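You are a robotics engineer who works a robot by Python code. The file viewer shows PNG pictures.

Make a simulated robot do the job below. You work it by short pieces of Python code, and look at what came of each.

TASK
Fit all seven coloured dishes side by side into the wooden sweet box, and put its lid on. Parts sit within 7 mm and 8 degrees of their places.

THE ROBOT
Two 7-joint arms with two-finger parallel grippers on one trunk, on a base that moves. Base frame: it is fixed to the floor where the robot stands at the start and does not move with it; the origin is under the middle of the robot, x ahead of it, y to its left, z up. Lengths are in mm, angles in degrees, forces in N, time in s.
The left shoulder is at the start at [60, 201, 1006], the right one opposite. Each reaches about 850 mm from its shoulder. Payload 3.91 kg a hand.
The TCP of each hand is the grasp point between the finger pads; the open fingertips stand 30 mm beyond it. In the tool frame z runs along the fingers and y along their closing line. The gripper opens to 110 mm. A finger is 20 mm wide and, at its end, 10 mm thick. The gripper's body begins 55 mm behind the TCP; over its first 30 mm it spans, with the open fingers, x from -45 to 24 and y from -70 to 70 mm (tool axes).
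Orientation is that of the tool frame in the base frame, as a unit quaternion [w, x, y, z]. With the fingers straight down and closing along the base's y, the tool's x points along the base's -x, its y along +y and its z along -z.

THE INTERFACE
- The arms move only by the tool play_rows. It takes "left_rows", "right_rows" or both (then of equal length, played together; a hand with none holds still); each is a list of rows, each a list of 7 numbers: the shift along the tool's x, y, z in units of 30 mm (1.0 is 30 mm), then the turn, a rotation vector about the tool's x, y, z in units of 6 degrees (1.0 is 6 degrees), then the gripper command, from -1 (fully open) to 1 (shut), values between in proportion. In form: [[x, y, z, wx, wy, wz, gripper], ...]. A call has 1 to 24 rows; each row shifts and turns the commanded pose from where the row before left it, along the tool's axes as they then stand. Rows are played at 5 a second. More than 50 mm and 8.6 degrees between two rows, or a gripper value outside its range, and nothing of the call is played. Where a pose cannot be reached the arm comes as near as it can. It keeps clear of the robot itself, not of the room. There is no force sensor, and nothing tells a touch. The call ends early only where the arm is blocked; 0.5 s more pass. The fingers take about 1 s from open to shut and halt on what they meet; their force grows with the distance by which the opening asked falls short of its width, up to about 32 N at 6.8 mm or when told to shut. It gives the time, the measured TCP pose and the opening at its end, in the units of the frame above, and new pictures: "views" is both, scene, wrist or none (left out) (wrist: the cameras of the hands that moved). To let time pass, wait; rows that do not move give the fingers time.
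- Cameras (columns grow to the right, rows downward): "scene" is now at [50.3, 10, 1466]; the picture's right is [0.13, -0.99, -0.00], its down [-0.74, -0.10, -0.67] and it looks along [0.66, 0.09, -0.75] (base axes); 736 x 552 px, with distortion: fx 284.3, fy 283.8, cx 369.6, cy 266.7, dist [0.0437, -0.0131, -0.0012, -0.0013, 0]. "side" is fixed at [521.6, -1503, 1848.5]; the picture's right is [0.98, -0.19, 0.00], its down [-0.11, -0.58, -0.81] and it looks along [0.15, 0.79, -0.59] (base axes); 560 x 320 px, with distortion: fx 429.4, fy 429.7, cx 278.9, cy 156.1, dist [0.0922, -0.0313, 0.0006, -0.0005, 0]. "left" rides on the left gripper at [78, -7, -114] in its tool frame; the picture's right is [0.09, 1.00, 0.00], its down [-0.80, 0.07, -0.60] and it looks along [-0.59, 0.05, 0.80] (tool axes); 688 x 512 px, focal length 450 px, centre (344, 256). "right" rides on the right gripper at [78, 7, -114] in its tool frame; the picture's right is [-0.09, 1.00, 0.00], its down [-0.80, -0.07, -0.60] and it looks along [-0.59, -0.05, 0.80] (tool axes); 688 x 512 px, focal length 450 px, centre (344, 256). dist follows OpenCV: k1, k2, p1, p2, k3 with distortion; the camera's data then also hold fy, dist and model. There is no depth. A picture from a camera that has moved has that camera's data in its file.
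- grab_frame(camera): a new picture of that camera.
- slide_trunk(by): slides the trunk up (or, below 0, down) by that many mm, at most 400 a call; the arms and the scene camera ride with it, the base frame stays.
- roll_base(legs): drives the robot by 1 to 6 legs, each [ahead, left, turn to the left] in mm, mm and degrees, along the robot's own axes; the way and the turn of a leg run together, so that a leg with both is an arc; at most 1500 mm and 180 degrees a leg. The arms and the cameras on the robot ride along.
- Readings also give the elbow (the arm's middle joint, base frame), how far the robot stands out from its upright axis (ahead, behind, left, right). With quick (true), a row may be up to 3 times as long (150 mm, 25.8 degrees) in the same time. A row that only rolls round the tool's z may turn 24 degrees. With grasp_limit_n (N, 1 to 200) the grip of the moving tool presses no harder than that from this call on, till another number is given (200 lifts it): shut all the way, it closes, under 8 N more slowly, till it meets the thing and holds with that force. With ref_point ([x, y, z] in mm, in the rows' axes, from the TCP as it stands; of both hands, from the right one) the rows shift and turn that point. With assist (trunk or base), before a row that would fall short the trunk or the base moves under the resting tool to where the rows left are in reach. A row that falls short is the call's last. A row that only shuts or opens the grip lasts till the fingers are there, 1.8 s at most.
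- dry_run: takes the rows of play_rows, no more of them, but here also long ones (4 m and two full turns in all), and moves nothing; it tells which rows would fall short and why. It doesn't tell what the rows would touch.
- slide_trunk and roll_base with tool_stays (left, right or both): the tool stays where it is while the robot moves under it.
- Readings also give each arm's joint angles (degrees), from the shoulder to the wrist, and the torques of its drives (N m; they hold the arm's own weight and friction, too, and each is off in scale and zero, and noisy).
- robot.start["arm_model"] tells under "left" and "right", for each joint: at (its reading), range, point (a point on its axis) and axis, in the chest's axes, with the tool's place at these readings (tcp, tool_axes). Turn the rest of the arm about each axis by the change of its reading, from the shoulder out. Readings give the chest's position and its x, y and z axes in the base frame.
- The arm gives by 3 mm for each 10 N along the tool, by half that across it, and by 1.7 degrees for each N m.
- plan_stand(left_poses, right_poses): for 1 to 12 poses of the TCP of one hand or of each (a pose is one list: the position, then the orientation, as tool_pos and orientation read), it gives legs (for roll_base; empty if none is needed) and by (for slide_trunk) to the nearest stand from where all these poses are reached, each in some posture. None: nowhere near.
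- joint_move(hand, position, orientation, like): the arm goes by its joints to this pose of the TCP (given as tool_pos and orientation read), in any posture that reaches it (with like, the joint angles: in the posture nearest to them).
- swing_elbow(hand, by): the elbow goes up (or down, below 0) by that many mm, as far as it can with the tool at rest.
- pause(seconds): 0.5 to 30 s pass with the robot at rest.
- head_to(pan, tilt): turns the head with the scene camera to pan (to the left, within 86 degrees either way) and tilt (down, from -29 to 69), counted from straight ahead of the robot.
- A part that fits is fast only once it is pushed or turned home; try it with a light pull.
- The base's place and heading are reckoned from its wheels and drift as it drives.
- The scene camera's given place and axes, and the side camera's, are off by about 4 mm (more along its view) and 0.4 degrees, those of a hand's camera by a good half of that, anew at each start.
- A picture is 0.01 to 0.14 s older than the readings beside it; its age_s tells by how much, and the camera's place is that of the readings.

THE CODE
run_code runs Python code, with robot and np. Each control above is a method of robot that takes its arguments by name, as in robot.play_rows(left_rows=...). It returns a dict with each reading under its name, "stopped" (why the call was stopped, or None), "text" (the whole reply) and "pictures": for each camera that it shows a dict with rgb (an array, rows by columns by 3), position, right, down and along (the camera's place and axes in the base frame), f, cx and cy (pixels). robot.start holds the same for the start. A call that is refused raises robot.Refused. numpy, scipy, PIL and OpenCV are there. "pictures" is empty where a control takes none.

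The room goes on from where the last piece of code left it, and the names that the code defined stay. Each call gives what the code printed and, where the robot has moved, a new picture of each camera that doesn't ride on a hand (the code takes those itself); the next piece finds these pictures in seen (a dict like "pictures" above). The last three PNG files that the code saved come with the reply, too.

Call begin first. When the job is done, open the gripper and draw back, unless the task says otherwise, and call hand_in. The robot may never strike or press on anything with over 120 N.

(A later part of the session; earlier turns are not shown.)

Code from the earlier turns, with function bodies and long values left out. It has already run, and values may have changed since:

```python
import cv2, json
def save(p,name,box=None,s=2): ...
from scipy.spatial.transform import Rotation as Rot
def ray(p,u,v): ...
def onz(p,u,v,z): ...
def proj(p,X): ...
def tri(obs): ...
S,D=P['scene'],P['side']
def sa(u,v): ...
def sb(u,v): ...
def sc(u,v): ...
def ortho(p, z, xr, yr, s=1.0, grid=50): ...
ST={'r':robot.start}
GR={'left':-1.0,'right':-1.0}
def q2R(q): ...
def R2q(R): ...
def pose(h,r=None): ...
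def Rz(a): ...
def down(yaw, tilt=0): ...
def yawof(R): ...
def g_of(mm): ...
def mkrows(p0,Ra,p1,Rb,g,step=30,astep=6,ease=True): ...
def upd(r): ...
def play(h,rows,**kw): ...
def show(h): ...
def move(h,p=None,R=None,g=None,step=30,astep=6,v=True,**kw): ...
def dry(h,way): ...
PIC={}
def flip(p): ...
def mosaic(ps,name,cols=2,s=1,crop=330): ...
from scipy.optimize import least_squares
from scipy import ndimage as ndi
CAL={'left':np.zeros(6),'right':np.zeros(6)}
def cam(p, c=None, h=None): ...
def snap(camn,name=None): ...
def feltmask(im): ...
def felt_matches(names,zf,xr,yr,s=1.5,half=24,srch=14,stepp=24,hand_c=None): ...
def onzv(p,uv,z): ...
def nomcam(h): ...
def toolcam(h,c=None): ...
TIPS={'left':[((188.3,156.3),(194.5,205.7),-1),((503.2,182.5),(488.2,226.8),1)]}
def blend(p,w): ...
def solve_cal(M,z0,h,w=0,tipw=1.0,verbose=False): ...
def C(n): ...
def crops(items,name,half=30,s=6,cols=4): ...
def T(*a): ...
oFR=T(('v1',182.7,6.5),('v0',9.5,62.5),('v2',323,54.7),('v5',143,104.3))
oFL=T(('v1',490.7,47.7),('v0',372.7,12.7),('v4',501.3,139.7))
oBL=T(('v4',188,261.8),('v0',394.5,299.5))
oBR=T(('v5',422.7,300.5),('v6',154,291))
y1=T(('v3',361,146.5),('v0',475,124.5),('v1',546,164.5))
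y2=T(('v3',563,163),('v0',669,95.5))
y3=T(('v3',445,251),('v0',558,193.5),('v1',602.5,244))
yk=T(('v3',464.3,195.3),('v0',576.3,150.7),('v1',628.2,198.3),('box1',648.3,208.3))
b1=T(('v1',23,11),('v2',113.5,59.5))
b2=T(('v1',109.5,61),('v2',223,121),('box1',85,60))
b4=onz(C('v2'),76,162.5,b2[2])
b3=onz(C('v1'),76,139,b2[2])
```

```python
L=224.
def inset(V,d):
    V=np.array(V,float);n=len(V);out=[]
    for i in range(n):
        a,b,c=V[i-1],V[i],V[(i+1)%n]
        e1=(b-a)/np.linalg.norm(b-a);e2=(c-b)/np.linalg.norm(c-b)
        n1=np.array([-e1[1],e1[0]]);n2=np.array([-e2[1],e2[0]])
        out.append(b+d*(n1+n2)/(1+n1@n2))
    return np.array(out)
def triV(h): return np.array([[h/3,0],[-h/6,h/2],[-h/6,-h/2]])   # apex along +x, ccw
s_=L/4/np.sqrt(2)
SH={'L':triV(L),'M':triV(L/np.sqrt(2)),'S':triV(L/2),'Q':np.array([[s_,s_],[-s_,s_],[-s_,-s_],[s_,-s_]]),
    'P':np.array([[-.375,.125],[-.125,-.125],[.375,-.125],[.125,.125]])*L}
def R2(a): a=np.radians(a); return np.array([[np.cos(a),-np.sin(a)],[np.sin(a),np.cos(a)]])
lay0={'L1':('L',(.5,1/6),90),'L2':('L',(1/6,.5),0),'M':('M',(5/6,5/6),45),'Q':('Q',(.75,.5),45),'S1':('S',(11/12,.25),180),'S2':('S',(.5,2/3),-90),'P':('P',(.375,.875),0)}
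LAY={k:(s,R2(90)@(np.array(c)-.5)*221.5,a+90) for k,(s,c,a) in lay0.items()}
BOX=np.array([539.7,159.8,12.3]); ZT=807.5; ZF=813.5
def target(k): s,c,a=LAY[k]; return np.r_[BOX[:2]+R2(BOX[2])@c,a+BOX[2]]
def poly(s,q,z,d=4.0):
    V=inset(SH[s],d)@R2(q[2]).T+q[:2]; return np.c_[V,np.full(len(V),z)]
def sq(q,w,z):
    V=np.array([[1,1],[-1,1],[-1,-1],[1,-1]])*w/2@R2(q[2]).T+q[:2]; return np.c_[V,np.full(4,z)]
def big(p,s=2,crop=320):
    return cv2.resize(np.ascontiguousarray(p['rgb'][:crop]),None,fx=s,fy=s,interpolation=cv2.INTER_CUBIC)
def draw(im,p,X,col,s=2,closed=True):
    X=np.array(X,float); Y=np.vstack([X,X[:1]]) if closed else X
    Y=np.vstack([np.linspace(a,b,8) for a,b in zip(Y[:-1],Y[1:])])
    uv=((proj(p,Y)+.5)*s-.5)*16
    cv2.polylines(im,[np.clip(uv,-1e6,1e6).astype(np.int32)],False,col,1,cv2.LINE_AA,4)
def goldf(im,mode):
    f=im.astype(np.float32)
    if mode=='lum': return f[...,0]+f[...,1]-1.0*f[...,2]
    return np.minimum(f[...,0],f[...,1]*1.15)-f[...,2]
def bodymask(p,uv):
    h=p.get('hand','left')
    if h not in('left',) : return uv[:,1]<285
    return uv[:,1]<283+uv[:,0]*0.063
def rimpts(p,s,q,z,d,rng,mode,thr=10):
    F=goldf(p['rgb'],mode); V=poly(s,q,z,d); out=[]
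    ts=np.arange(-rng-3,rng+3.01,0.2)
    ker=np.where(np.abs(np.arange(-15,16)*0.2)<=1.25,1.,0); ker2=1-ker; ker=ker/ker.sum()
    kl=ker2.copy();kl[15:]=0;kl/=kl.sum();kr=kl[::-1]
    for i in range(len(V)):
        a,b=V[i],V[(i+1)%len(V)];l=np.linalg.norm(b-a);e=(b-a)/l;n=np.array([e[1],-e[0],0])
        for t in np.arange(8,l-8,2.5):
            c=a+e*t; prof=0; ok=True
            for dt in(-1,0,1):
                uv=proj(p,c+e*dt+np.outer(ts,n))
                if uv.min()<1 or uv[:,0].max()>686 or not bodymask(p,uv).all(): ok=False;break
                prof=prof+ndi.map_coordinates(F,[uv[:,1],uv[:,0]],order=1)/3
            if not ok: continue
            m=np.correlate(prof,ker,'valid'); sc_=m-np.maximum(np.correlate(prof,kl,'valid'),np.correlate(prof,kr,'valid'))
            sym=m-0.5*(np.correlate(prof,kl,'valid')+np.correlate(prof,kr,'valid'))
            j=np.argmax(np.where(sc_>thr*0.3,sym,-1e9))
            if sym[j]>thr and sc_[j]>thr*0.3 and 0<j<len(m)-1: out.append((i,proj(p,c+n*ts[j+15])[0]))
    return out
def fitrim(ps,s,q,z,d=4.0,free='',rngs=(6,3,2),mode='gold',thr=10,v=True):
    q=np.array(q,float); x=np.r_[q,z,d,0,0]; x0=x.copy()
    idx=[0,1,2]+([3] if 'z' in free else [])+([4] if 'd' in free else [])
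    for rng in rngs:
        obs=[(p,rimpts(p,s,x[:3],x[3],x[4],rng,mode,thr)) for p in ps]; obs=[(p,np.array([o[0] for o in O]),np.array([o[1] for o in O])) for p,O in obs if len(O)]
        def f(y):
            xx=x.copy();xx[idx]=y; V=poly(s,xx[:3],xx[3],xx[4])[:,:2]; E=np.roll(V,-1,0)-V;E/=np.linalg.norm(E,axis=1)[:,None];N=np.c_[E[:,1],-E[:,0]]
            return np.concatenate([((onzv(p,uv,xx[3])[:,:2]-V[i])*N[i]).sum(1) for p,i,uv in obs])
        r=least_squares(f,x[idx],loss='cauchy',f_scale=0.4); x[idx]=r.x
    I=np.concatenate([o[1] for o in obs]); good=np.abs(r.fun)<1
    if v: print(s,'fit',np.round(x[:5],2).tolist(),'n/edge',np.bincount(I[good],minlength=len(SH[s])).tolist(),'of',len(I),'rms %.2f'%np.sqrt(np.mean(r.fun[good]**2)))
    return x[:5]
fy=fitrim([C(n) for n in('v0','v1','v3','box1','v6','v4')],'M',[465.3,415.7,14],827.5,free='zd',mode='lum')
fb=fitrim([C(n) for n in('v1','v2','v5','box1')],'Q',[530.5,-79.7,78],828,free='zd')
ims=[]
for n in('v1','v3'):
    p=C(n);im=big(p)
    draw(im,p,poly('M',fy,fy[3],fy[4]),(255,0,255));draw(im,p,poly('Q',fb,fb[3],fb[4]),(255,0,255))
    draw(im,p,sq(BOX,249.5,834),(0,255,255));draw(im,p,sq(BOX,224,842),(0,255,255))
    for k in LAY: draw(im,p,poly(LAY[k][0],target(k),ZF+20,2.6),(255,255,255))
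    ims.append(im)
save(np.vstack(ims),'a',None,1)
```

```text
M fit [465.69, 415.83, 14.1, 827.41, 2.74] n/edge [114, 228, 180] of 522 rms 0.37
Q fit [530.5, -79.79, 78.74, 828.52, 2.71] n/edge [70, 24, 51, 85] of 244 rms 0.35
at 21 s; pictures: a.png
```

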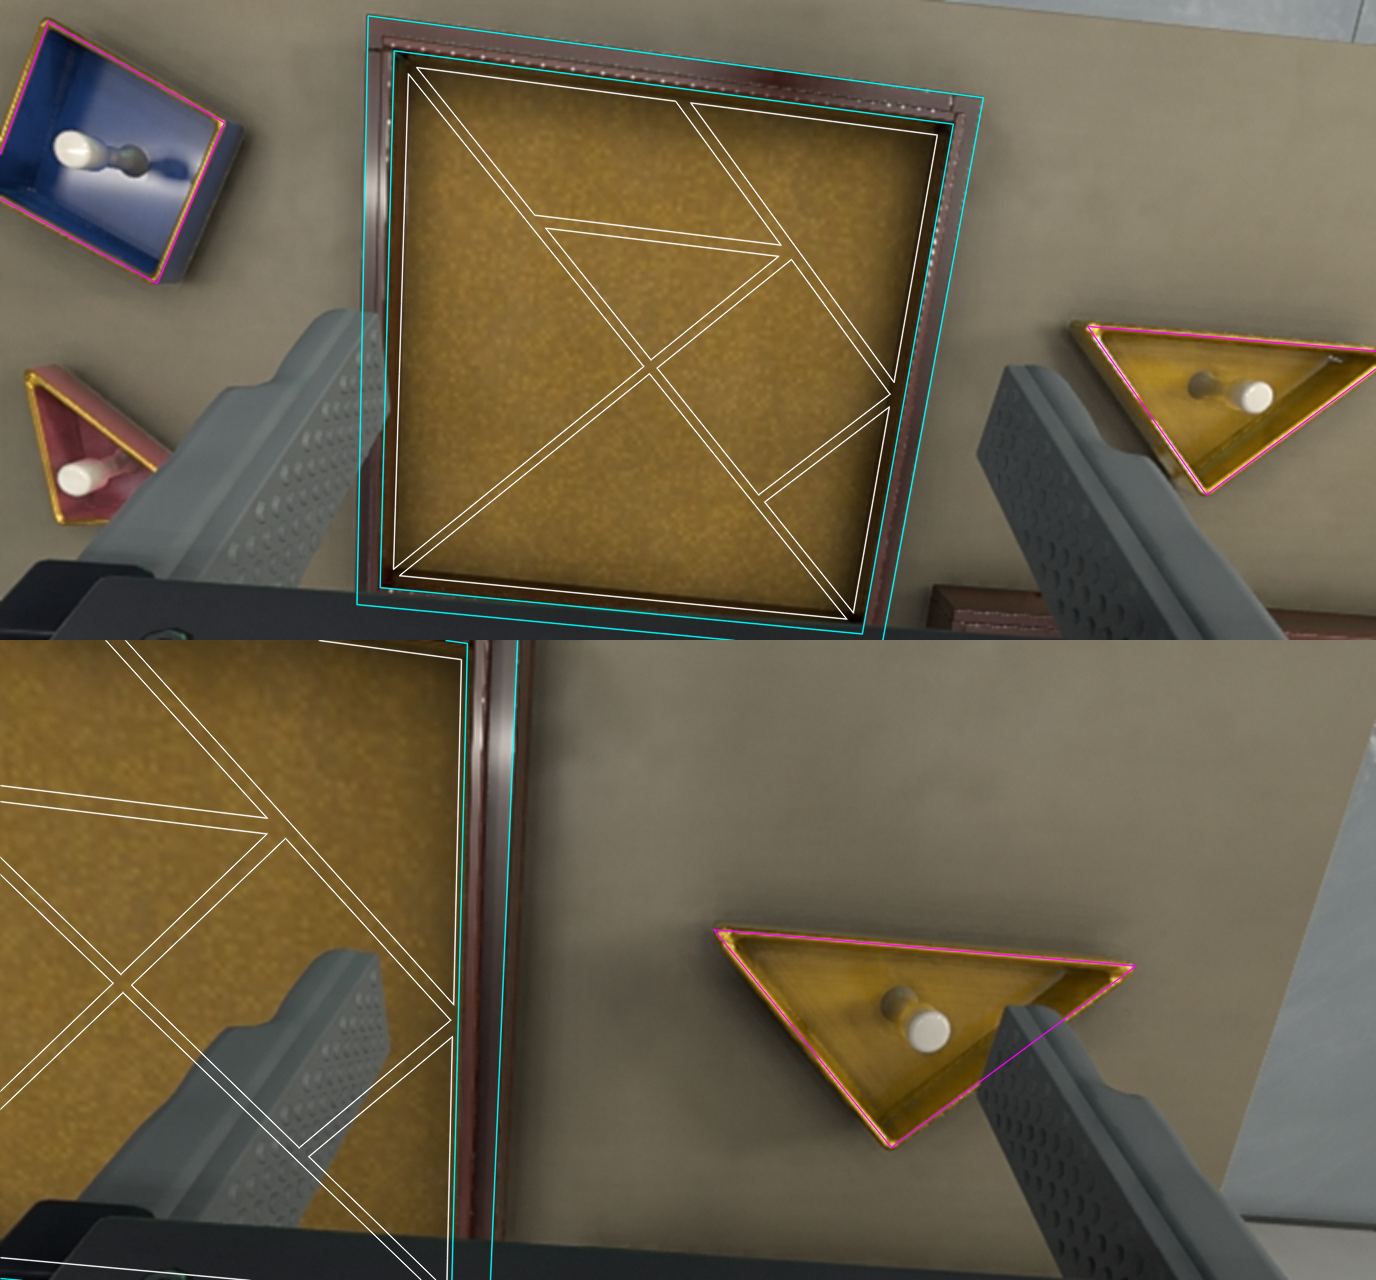

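```python
def settle(): return upd(robot.pause(seconds=0.5))
def look(name,h='left'):
    settle(); p=snap(h,name); return C(p)
def tcp(p):
    t,Rc=nomcam(p.get('hand','left')); b=blend(p,0.5); R=np.stack([b['right'],b['down'],b['along']],1)@Rc.T
    return b['position']-R@t,R
move('left',[505,-70,965],down(-11,-15)); look('b1')
move('left',[530,-75,915],down(-11,0)); look('b2')
move('left',[530,-75,965],down(40,-10)); look('b3')
fb=fitrim([C(n) for n in('b1','b2','b3')],'Q',fb[:3],828,2.7,free='zd')
def orthoq(p,q,z,hw,s=8,tick=5):
    a=np.arange(hw,-hw,-1/s); A,B=np.meshgrid(a,a,indexing='ij')
    XY=np.stack([A.ravel(),B.ravel()],1)@R2(q[2]).T+q[:2]
    uv=proj(p,np.c_[XY,np.full(len(XY),z)]).reshape(A.shape+(2,)).astype(np.float32)
    im=cv2.remap(np.ascontiguousarray(p['rgb']),uv[...,0],uv[...,1],cv2.INTER_CUBIC)
    if tick:
        for t in np.arange(-hw//tick*tick,hw,tick):
            k=int(round((hw-t)*s)); c=int(hw*s)
            cv2.line(im,(k,c-6),(k,c+6),(0,255,255),1); cv2.line(im,(c-6,k),(c+6,k),(0,255,255),1)
            if t%(2*tick)==0: cv2.putText(im,str(int(t)),(k-8,c+18),0,0.35,(0,255,255),1)
    return im
save(np.hstack([orthoq(C(n),fb,fb[3],45) for n in('b1','b2')]),'a',None,1)
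mosaic([PIC[n] for n in('b1','b2','b3')],'b')
```

```text
left [503.  -70.3 965.1] yaw -10.9 z [-0.262, 0.049, -0.964] open 109.8 q [-34.9, 61.2, -5.5, 49.9, -6.1, 94.0, 23.7] elb [305.7, 100.0, 1215.3]
left [531.5 -74.2 915.3] yaw -11.1 z [0.003, 0.006, -1.0] open 109.8 q [-36.5, 58.9, -8.1, 62.6, -11.0, 69.8, 25.5] elb [293.7, 102.8, 1230.8]
left [529.4 -75.4 965.2] yaw 39.8 z [-0.134, -0.114, -0.984] open 109.8 q [-36.8, 58.4, -14.2, 53.9, 4.0, 81.7, 67.9] elb [292.6, 102.6, 1231.8]
Q fit [530.5, -81.42, 78.63, 826.17, 2.52] n/edge [72, 72, 72, 72] of 288 rms 0.28
at 29 s; pictures: scene, side, a.png, b.png
```

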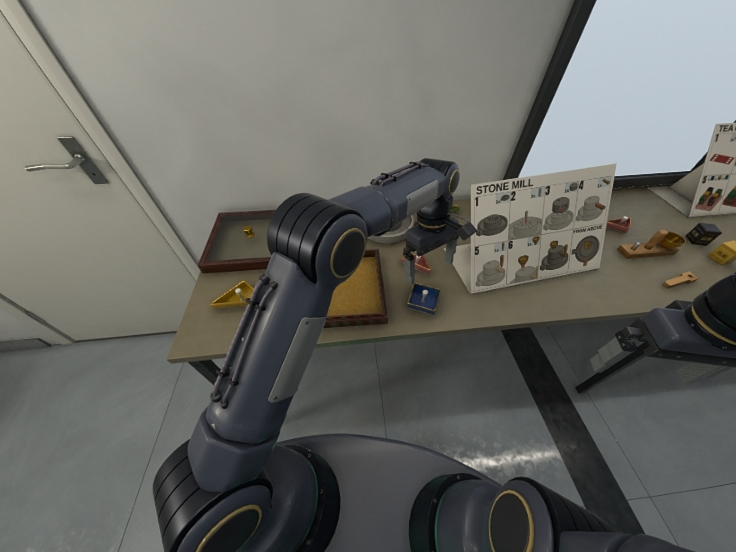

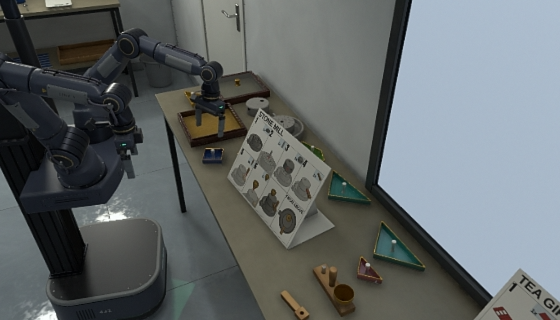

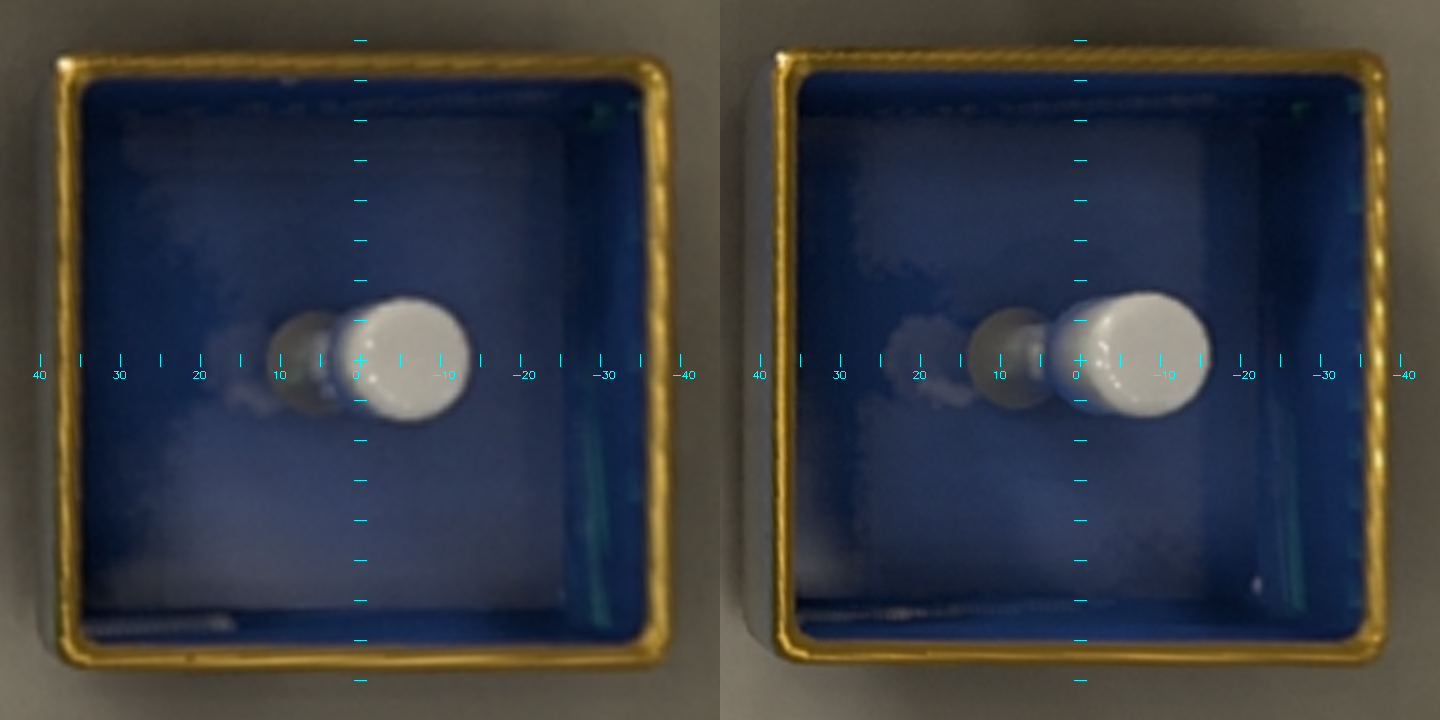

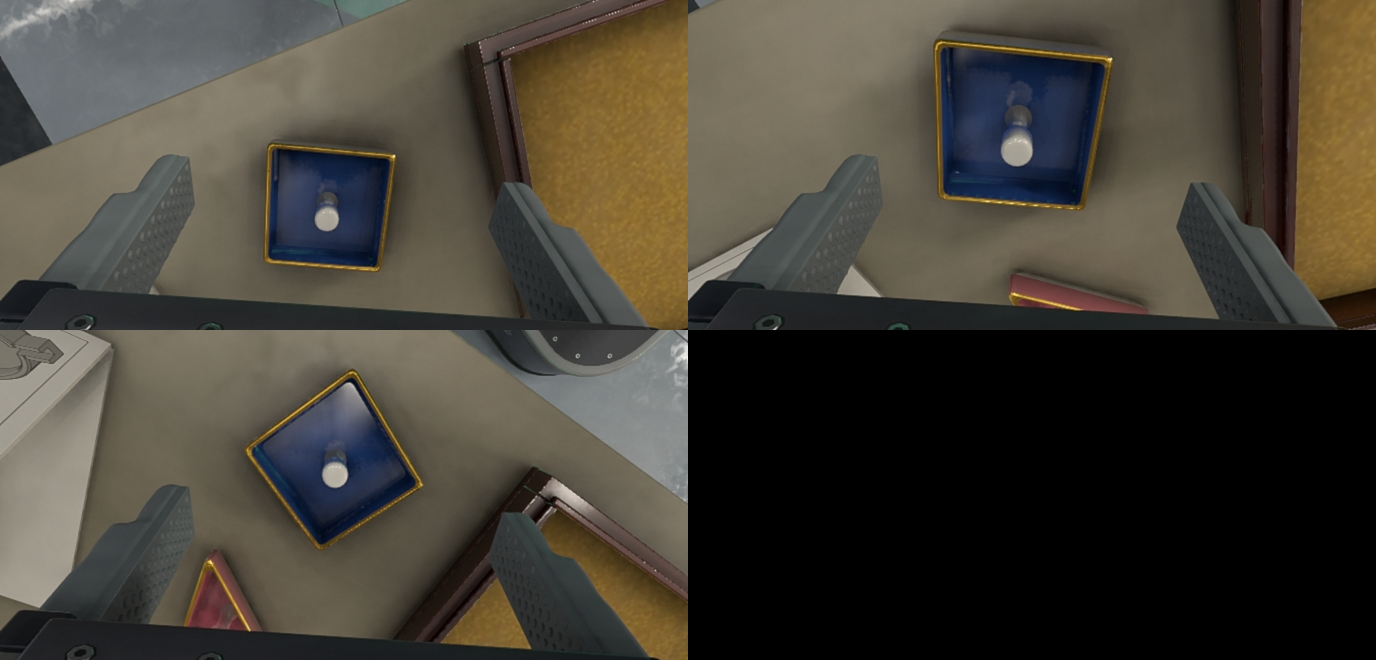

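```python
def rel(h,d=(0,0,0),dyaw=0,g=None,n=None,step=15,**kw):
    p0,Ra=pose(h)
    if g is not None: GR[h]=g
    d=np.array(d,float); n=n or max(1,int(np.ceil(max(np.linalg.norm(d)/step,abs(dyaw)/4))))
    rows=[];R=Ra.copy()
    for i in range(n):
        rv=R.T@np.array([0,0,dyaw/n]); rows.append([float(a) for a in list(R.T@d/n/30)+list(rv/6)+[GR[h]]]); R=Rz(dyaw/n)@R
    return play(h,rows,**kw)
move('left',[530,-80,915],down(-11,0)); ref=look('t0')
f0=fitrim([ref],'Q',fb[:3],827,2.6,v=False); print(f0,tcp(PIC['t0'])[0]); f=f0
for d,a in [((0,0,0),0),((1,0,0),0),((1,0,0),0),((0,1,0),0),((-1,0,0),0),((0,-1,0),0),((-1,0,0),0),((0,0,0),1),((0,0,0),-1),((0,0,20),0),((0,0,-20),0)]:
    rel('left',d,a); c=look('t'); q=dict(ref); q['rgb']=c['rgb']
    if d[2]>0: q['position']=q['position']+[0,0,20]
    f=fitrim([q],'Q',f[:3],827,2.6,free='z',v=False)
    print(d,a,'vis',np.round(f0[:4]-f[:4],2).tolist(),'read',pose('left')[0],'%.1f'%yawof(pose('left')[1]),'cam',c['position']-ref['position'])
```

```text
left [530.3 -81.2 913.9] yaw -11.0 z [0.0, 0.0, -1.0] open 109.8 q [-36.6, 59.7, -7.7, 61.6, -10.8, 70.1, 25.7] elb [294.3, 96.1, 1227.1]
[529.7 -81.1  78.6 827.    2.6] [529.9 -80.1 913.4]
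(0, 0, 0) 0 vis [-0.25, 0.0, 0.01, 0.63] read [530.4 -81.2 913.8] -10.9 cam [ 0.  -0.   0.1]
(1, 0, 0) 0 vis [0.66, -0.9, 0.01, 0.73] read [531.3 -81.1 913.9] -10.9 cam [ 1.6 -1.6  0.1]
(1, 0, 0) 0 vis [1.86, -0.75, 0.01, 1.53] read [532.8 -80.8 914.7] -10.9 cam [ 3.3 -0.6  1.3]
(0, 1, 0) 0 vis [2.22, 0.66, -0.02, 1.73] read [534.  -80.7 914.1] -10.9 cam [ 3.4 -0.2  1. ]
(-1, 0, 0) 0 vis [0.82, 0.35, -0.01, 0.99] read [533.  -80.9 913.9] -10.9 cam [2.2 0.1 0.9]
(0, -1, 0) 0 vis [0.8, 0.34, -0.02, 1.16] read [533.  -80.9 914. ] -10.9 cam [2.2 0.1 0.9]
(-1, 0, 0) 0 vis [-0.32, 0.14, 0.0, 1.22] read [530.2 -80.7 913.8] -10.9 cam [ 0.5 -0.1  0.4]
(0, 0, 0) 1 vis [-0.55, 0.19, 0.98, 0.34] read [530.8 -80.3 914.6] -9.9 cam [ 0.3 -1.8  1. ]
(0, 0, 0) -1 vis [-0.83, 0.18, -0.01, 0.56] read [530.6 -80.4 914.8] -10.9 cam [1.  0.1 1.5]
(0, 0, 20) 0 vis [-1.19, 0.0, -0.05, -0.12] read [530.2 -80.4 932.2] -10.9 cam [ 0.4 -0.2 19.3]
(0, 0, -20) 0 vis [-0.78, 1.01, 0.02, -0.17] read [530.5 -79.9 912.5] -10.9 cam [ 1.6  0.7 -0.4]
at 43 s; pictures: scene, side
```

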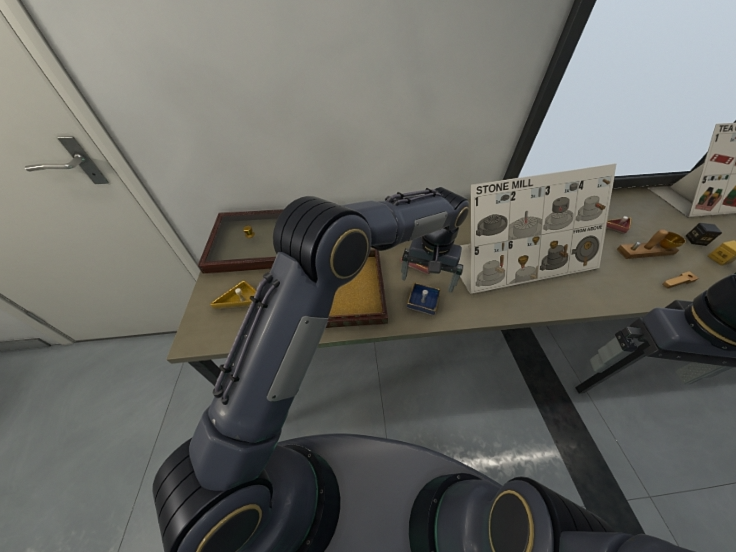

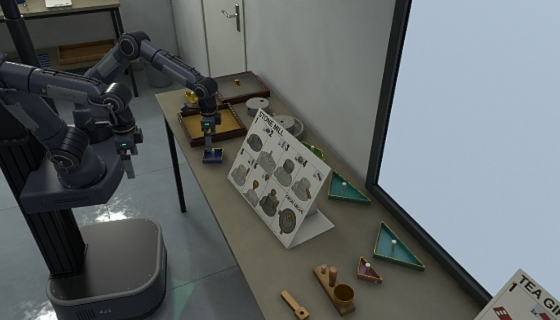

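```python
def ony(p,u,v,y): o,r=ray(p,u,v); return o+r*(y-o[1])/r[1]
for y in(-200,-240,-280): print(y,'bottom front',ony(D,425/4,812/4,y),'bottom back',ony(D,105/4,850/4,y),'top back',ony(D,83/4,790/4,y))
for z in(820,860,900): print(z,'platform front',onz(S,345,435,z))
print('legs',onz(S,579,391,0),onz(S,267,428,0),onz(D,184,212,0))
TH=13.7; TC=np.array([282,522.])
def uv_(X): return R2(-TH)@(np.array(X)[:2]-TC)
def xy_(u,v): return TC+R2(TH)@[u,v]
print(uv_(onz(S,579,391,0)),uv_(onz(S,267,428,0)))
move('left',[470,60,1000],down(0,0))
move('left',[380,200,1060],down(0,0))
r=upd(robot.slide_trunk(by=140)); print(r['text'])
```

```text
-200 bottom front [ 123.2 -200.   752. ] bottom back [-141.5 -200.   755.9] top back [-136.8 -200.   826.3]
-240 bottom front [ 135.4 -240.   785.6] bottom back [-121.2 -240.   789.4] top back [-116.6 -240.   857.7]
-280 bottom front [ 147.6 -280.   819.3] bottom back [-100.8 -280.   823. ] top back [ -96.3 -280.   889.1]
820 platform front [173.2  74.9 820. ]
860 platform front [165.6  70.9 860. ]
900 platform front [158.   66.9 900. ]
legs [ 669.3 -943.2    0. ] [313.6 513.2   0. ] [320.7 514.4   0. ]
[   29.2 -1515.2] [ 28.6 -16. ]
left [ 467.8   58.6 1003.8] yaw 0.2 z [0.004, -0.004, -1.0] open 109.8 q [-35.2, 32.0, -12.7, 86.4, -12.0, 70.5, 29.0] elb [205.3, 201.4, 1311.1]
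left [ 381.3  200.  1057.4] yaw 0.2 z [0.004, 0.002, -1.0] open 109.8 q [-30.7, 6.1, -16.5, 101.9, -18.2, 77.8, 19.1] elb [89.8, 299.8, 1327.9]
time: 50.1
left_tool_pos: [381.2, 201.3, 1196.7]
left_orientation: [0.001, -0.002, 1.0, 0.001]
left_opening: 109.8
left_joint angles: [-33.1, 6.3, -19.2, 102.0, -17.9, 77.5, 18.8]
left_joint torques: [-2.05, -5.36, 2.42, -4.78, 0.02, 0.13, 0.02]
left_elbow: [93.1, 299.9, 1467.8]
right_tool_pos: [283.7, -375.0, 1194.9]
right_orientation: [-0.001, 0.0, 1.0, 0.001]
right_opening: 110.1
right_joint angles: [13.9, -12.9, -3.8, 108.5, -20.3, 78.8, -14.6]
right_joint torques: [-1.31, -4.54, 2.25, -5.71, 0.07, 0.08, 0.02]
right_elbow: [-16.6, -297.8, 1461.8]
trunk travel left (down, up): [-590.0, 0.0]
robot x, y, heading: [-2.3, -0.0, 0.1]
stands out: [428.0, 287.0, 365.0, 445.0]
chest position: [1.2, -0.2, 1145.4]
chest axes: [[1.0, 0.0, -0.0009], [0.0, 1.0, 0.0003], [0.0009, -0.0003, 1.0]]
head pan, tilt: [7.4, 48.2]
at 50 s; pictures: scene, side
```

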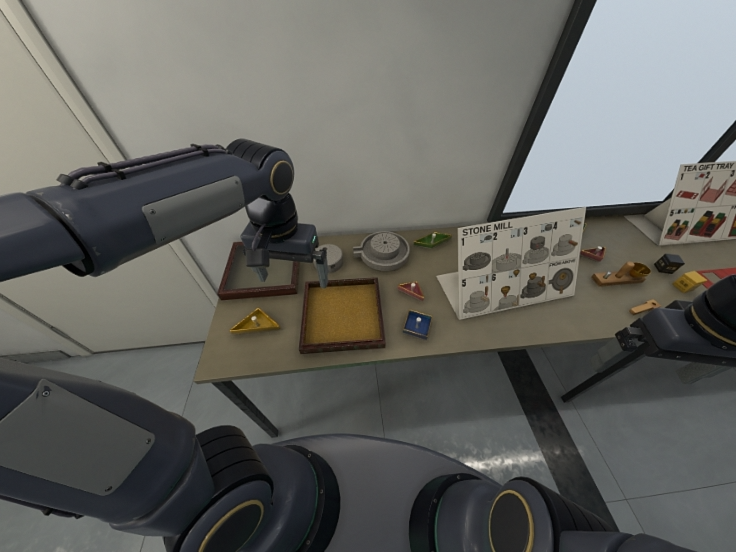

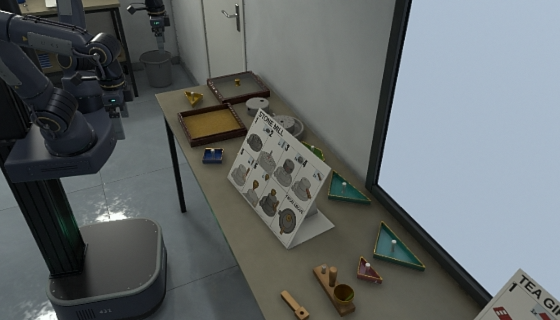

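```python
def base(): return np.array(ST['r']['robot x, y, heading'],float)
def drive(*pts,head=TH):
    b=base(); legs=[]
    if abs(head-b[2])>0.8: legs.append([0,0,float(head-b[2])]); b[2]=head
    c=b[:2]
    for u,v in pts:
        t=xy_(u,v); d=R2(-b[2])@(t-c); legs.append([float(d[0]),float(d[1]),0]); c=t
    r=upd(robot.roll_base(legs=legs)); print('stopped',r['stopped'],'base',base(),'uv',uv_(base()),'out',r['stands out']); return r
def W(u,v,z): return np.r_[xy_(u,v),z]
def dn(yaw,tilt=0): return down(TH+yaw,tilt)
def move(h,p=None,R=None,g=None,step=30,astep=6,v=True,**kw):
    p0,Ra=pose(h)
    if p is None:p=p0
    if R is None:R=Ra
    if g is not None: GR[h]=g
    r=play(h,mkrows(p0,Ra,p,R,GR[h],step,astep),**kw)
    p1,Rb=pose(h); e=np.linalg.norm(p1-p); ea=np.degrees(Rot.from_matrix(Rb.T@R).magnitude())
    if v or e>6 or ea>2: show(h)
    if e>6 or ea>2: print('SHORT by',e,ea, r['text'][:300]); raise RuntimeError('short')
    return r
def show(h):
    p,R=pose(h); r=ST['r']; e=r[h+'_elbow']
    print(h,'uvz',np.r_[uv_(p),p[2]],'yaw %.1f'%(yawof(R)-TH),'z',np.round(R[:,2],3).tolist(),'open',r[h+'_opening'],'q',r[h+'_joint angles'],'elb',np.r_[uv_(e),e[2]])
drive((-290,-409)); show('left');show('right')
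r=upd(robot.head_to(pan=0,tilt=55))
move('left',W(60,-130,1190),dn(0))
move('right',W(130,-500,1150),dn(0))
vs=[('r1',W(150,-409,1090),0,-20),('r2',W(120,-500,1010),0,-10),('r3',W(150,-409,1000),60,-10),('r4',W(150,-409,1000),-60,-10),('r5',W(170,-409,930),0,0),('r6',W(170,-409,930),110,0),('r7',W(170,-409,930),-100,0)]
dry('right',[(v[1],dn(v[2],v[3])) for v in vs])
```

```text
stopped None base [103.   52.3  13.6] uv [-285.2 -413.9] out [428.0, 287.0, 365.0, 445.0]
left uvz [  96.1 -210.8 1197.8] yaw -0.0 z [0.004, 0.002, -1.0] open 109.8 q [-33.1, 6.3, -19.1, 101.9, -17.9, 77.6, 18.9] elb [-189.4 -114.6 1468.3]
right uvz [  -2.5 -785.9 1195.2] yaw -0.0 z [-0.002, -0.0, -1.0] open 110.1 q [13.8, -12.9, -3.8, 108.4, -20.3, 78.9, -14.6] elb [-303.1 -706.1 1461.3]
left uvz [  58.  -131.7 1189.4] yaw -0.1 z [0.004, 0.0, -1.0] open 109.8 q [-27.3, -3.8, -23.6, 107.7, -22.0, 77.8, 9.0] elb [-246.7  -87.2 1458.8]
right uvz [ 128.9 -501.5 1152.8] yaw -0.0 z [-0.002, -0.0, -1.0] open 110.1 q [-11.6, 22.5, 19.3, 97.8, -25.6, 73.3, 40.4] elb [-100.6 -696.2 1447.9]
22 right hand would fall short: row 22 (row 22: joint 7 at its end (1 is at the shoulder); short by 1.0 mm and 12.0 degrees; another posture of the arm reaches the last pose; with assist the robot looks for a place from which the rows are in reach)
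at 59 s; pictures: scene, side
```

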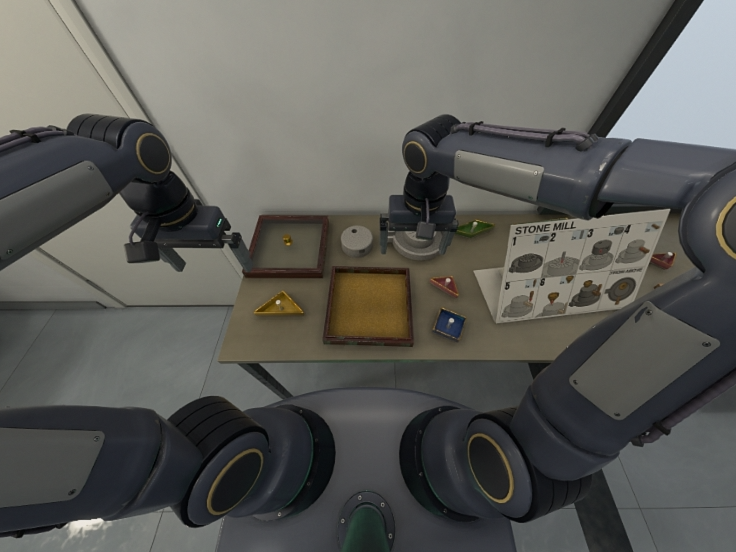

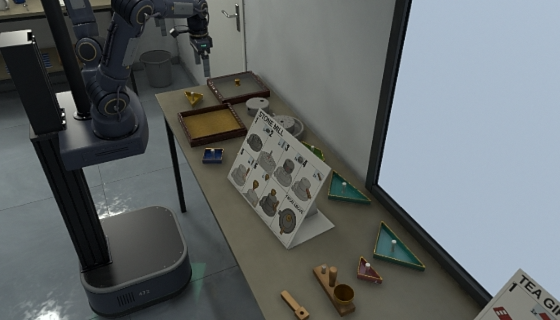

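```python
vs=[('r1',W(150,-409,1090),0,-20),('r2',W(120,-480,1010),0,-10),('r3',W(170,-409,1000),50,-10),('r6',W(170,-409,930),100,0),('r8',W(130,-380,960),30,0),('r5',W(190,-409,900),0,0),('r4',W(170,-409,1000),-60,-10),('r7',W(170,-409,930),-110,0),('r9',W(150,-409,1040),-30,0)]
for n,pp,y,t in vs:
    move('right',pp,dn(y,t)); look(n,'right')
mosaic([PIC[v[0]] for v in vs],'a',3,0.7)
crops([('r5',185,195),('r5',500,180)],'b',50,6,2)
```

```text
right uvz [ 152.5 -409.4 1088.7] yaw -0.2 z [-0.324, -0.078, -0.943] open 110.1 q [-17.0, 48.0, 18.8, 77.1, -18.9, 85.2, 43.1] elb [   9.9 -620.2 1385.2]
right uvz [ 119.6 -479.7 1010.1] yaw -0.2 z [-0.177, -0.043, -0.983] open 110.1 q [-9.4, 40.6, 15.9, 102.1, -28.1, 60.4, 43.8] elb [ -10.2 -667.7 1400.1]
right uvz [ 167.5 -408.8 1001.4] yaw 50.1 z [-0.073, -0.154, -0.985] open 110.1 q [-15.3, 54.8, 22.5, 85.3, -40.3, 71.0, 6.2] elb [  39.4 -608.9 1353.8]
right uvz [ 171.9 -410.4  927.9] yaw 99.9 z [-0.003, -0.001, -1.0] open 110.1 q [-5.3, 60.5, 28.6, 93.6, -56.2, 55.3, -33.9] elb [  65.4 -644.9 1311.4]
right uvz [ 129.2 -377.   960.5] yaw 30.0 z [0.001, 0.003, -1.0] open 110.1 q [-19.2, 53.4, 18.7, 98.6, -43.3, 50.2, 36.1] elb [  29.1 -595.9 1366.1]
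right uvz [ 189.8 -410.6  900.9] yaw -0.1 z [0.001, 0.006, -1.0] open 110.1 q [-16.9, 61.3, 8.9, 89.3, -39.2, 44.5, 53.5] elb [  54.1 -588.  1325.8]
right uvz [ 170.3 -407.8  999.1] yaw -60.1 z [-0.121, 0.117, -0.986] open 110.1 q [-20.8, 47.2, 4.8, 92.1, -15.6, 51.6, 95.9] elb [   4.1 -609.2 1390.9]
right uvz [ 169.7 -410.4  928.8] yaw -110.0 z [-0.004, 0.004, -1.0] open 110.1 q [-35.4, 56.7, -14.4, 94.2, -8.7, 39.2, 143.4] elb [   5.3 -520.8 1374.3]
right uvz [ 151.  -407.1 1041.6] yaw -30.0 z [-0.002, -0.002, -1.0] open 110.1 q [-26.6, 42.0, 6.5, 95.0, -25.7, 57.0, 78.3] elb [ -25.1 -603.4 1417.6]
at 87 s; pictures: scene, side, a.png, b.png
```

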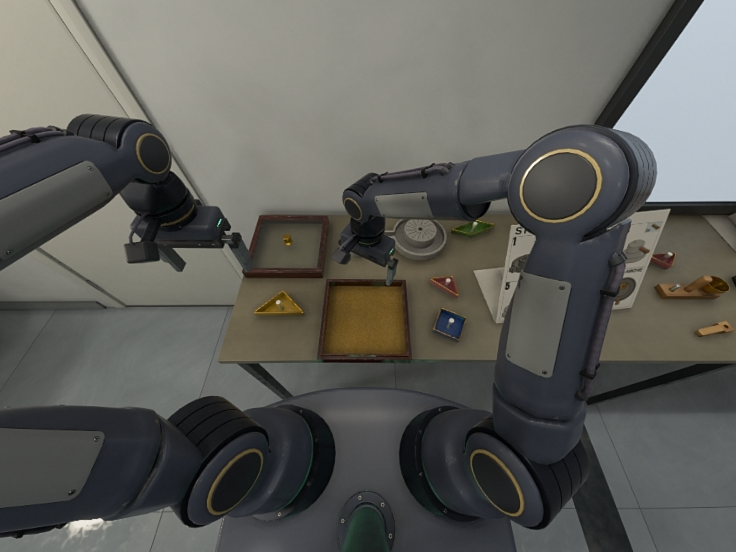

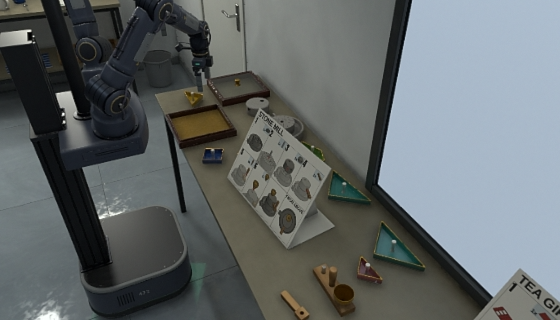

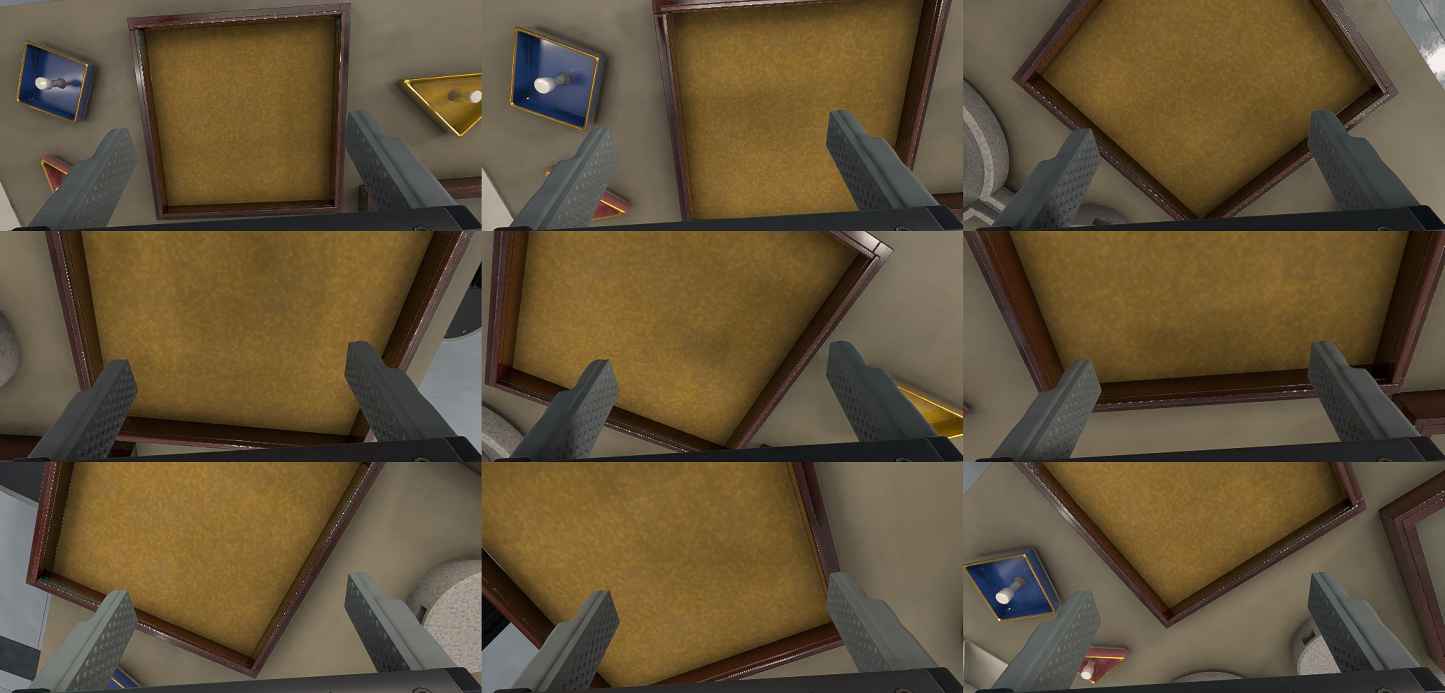

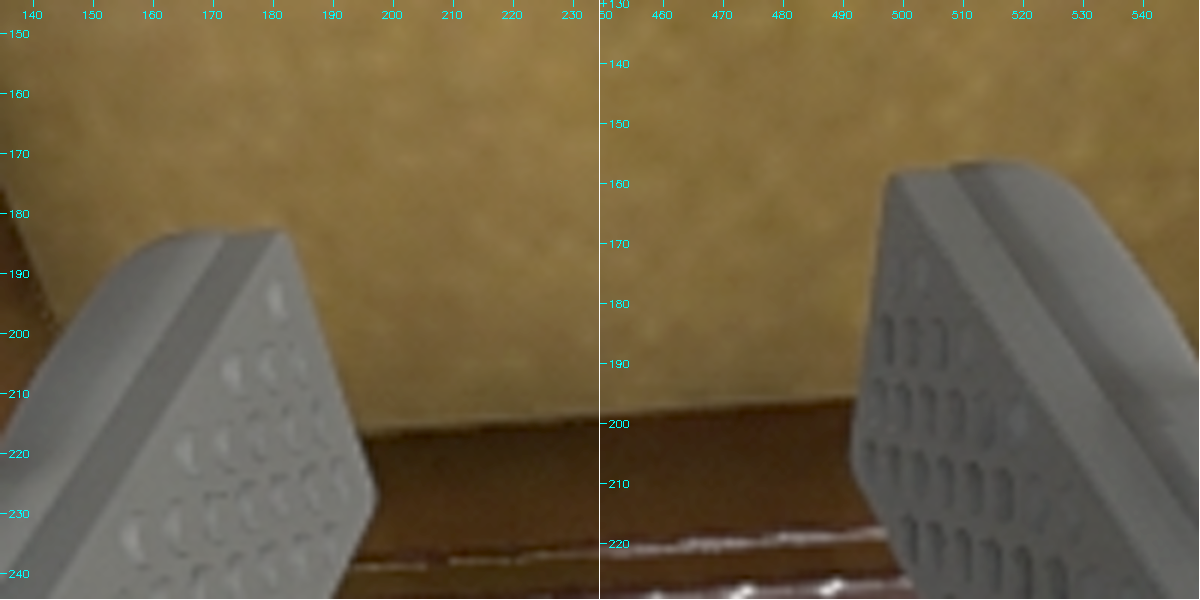

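```python
ims=[]
for v in vs:
    p=C(v[0]);im=big(p,1)
    draw(im,p,sq(BOX,249.5,834),(0,255,255),1);draw(im,p,sq(BOX,224,842),(0,255,255),1);draw(im,p,poly('Q',fb,827),(255,0,255),1)
    cv2.putText(im,v[0],(5,20),0,0.7,(255,255,255),2); ims.append(im)
mosaic(ims[:6],'a',2,1); mosaic(ims[6:],'b',2,1)
im=ortho(seen['scene'],834,(300,950),(-200,600),1.5,100); save(im,'c',None,1)
```

```text
at 87 s; pictures: a.png, b.png, c.png
```

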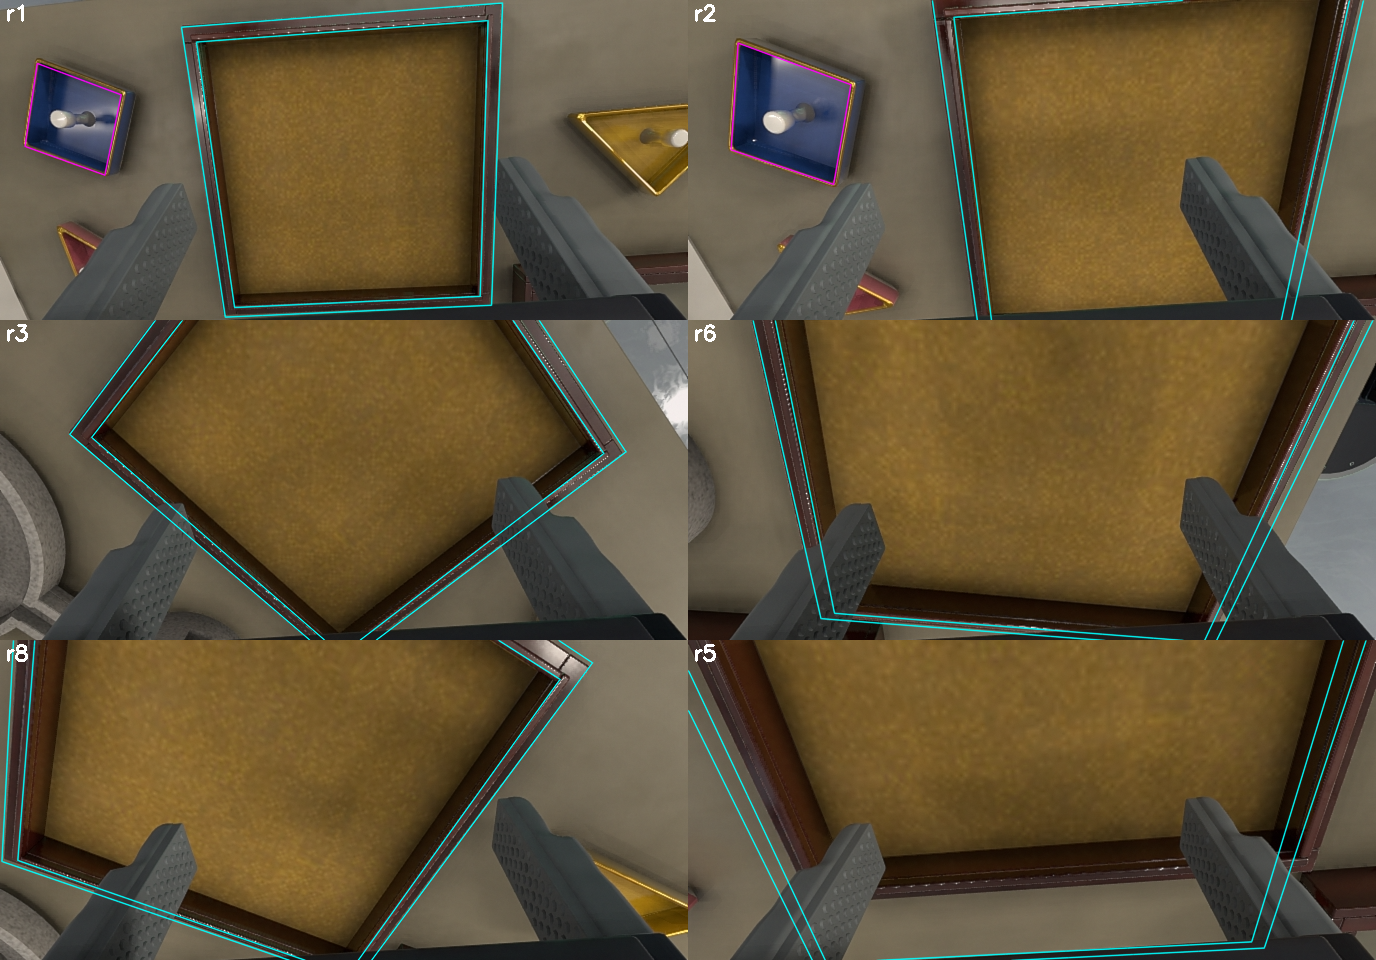

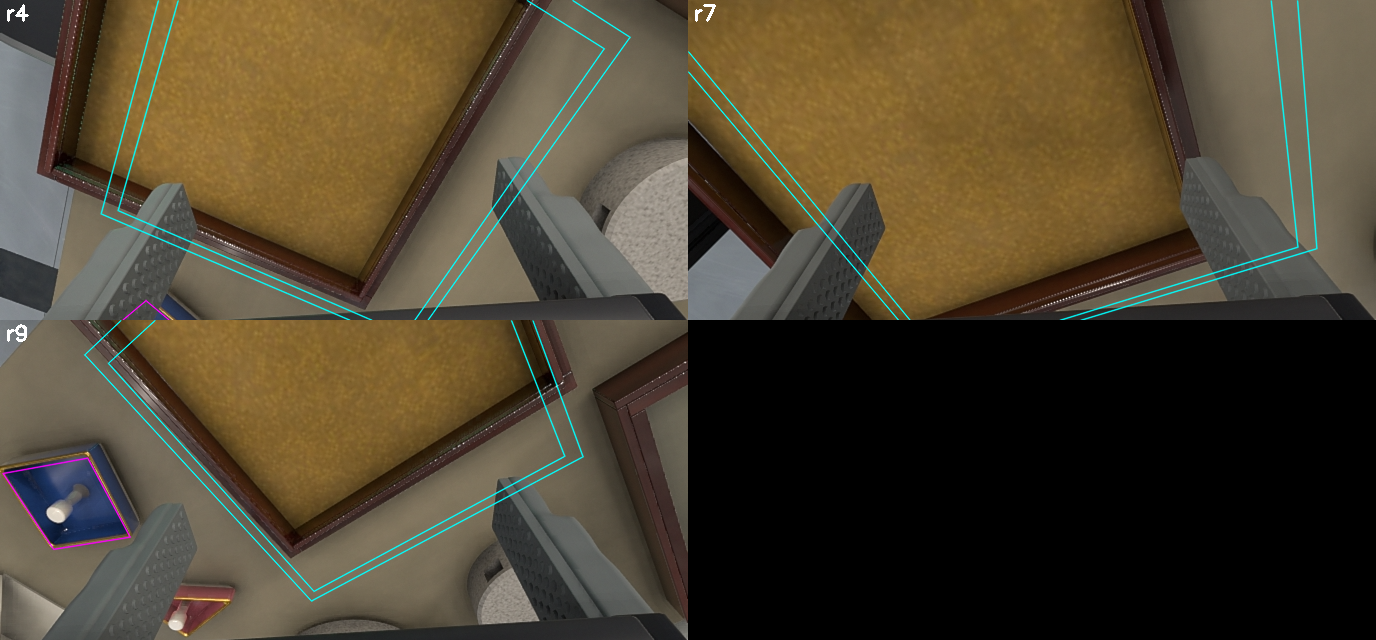

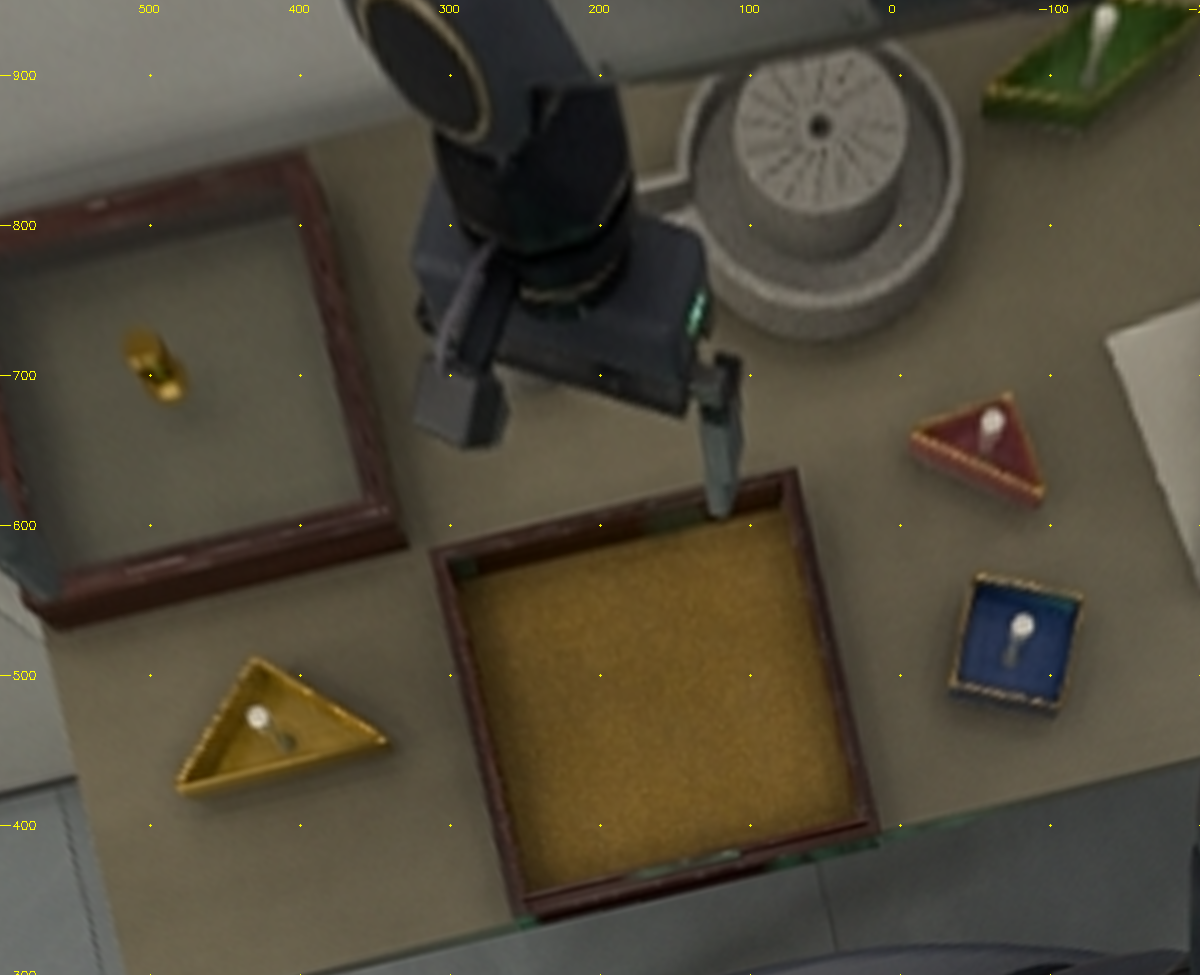

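```python
TIPS['right']=[((182.3,182.5),(197.3,227),-1),((498,158.5),(491.3,207),1)]
M1=felt_matches(['r1','r2','r3','r6','r8'],813.5,(400,700),(20,310)); M2=felt_matches(['r5','r4','r7','r9'],813.5,(350,660),(20,310))
print(len(M1),len(M2))
for w in(0.5,): xr=solve_cal(M1+M2,813.5,'right',w)
CAL['right']=xr[:6]
crops([('r1',185,26),('r1',500,6),('r1',225,313),('r1',488,303),('r4',42,170),('r4',365,305),('r9',293,235),('r9',572,64)],'a')
```

```text
622 206
w 0.5 rms 0.49 tips [ 1.2  0.   1.   0.7 -1.3  0.7 -0.9  0.4] [0.91, -0.65, -1.76, -0.23, 0.23, -0.31, 811.82, 9.61, 29.12]
at 87 s; pictures: a.png
```

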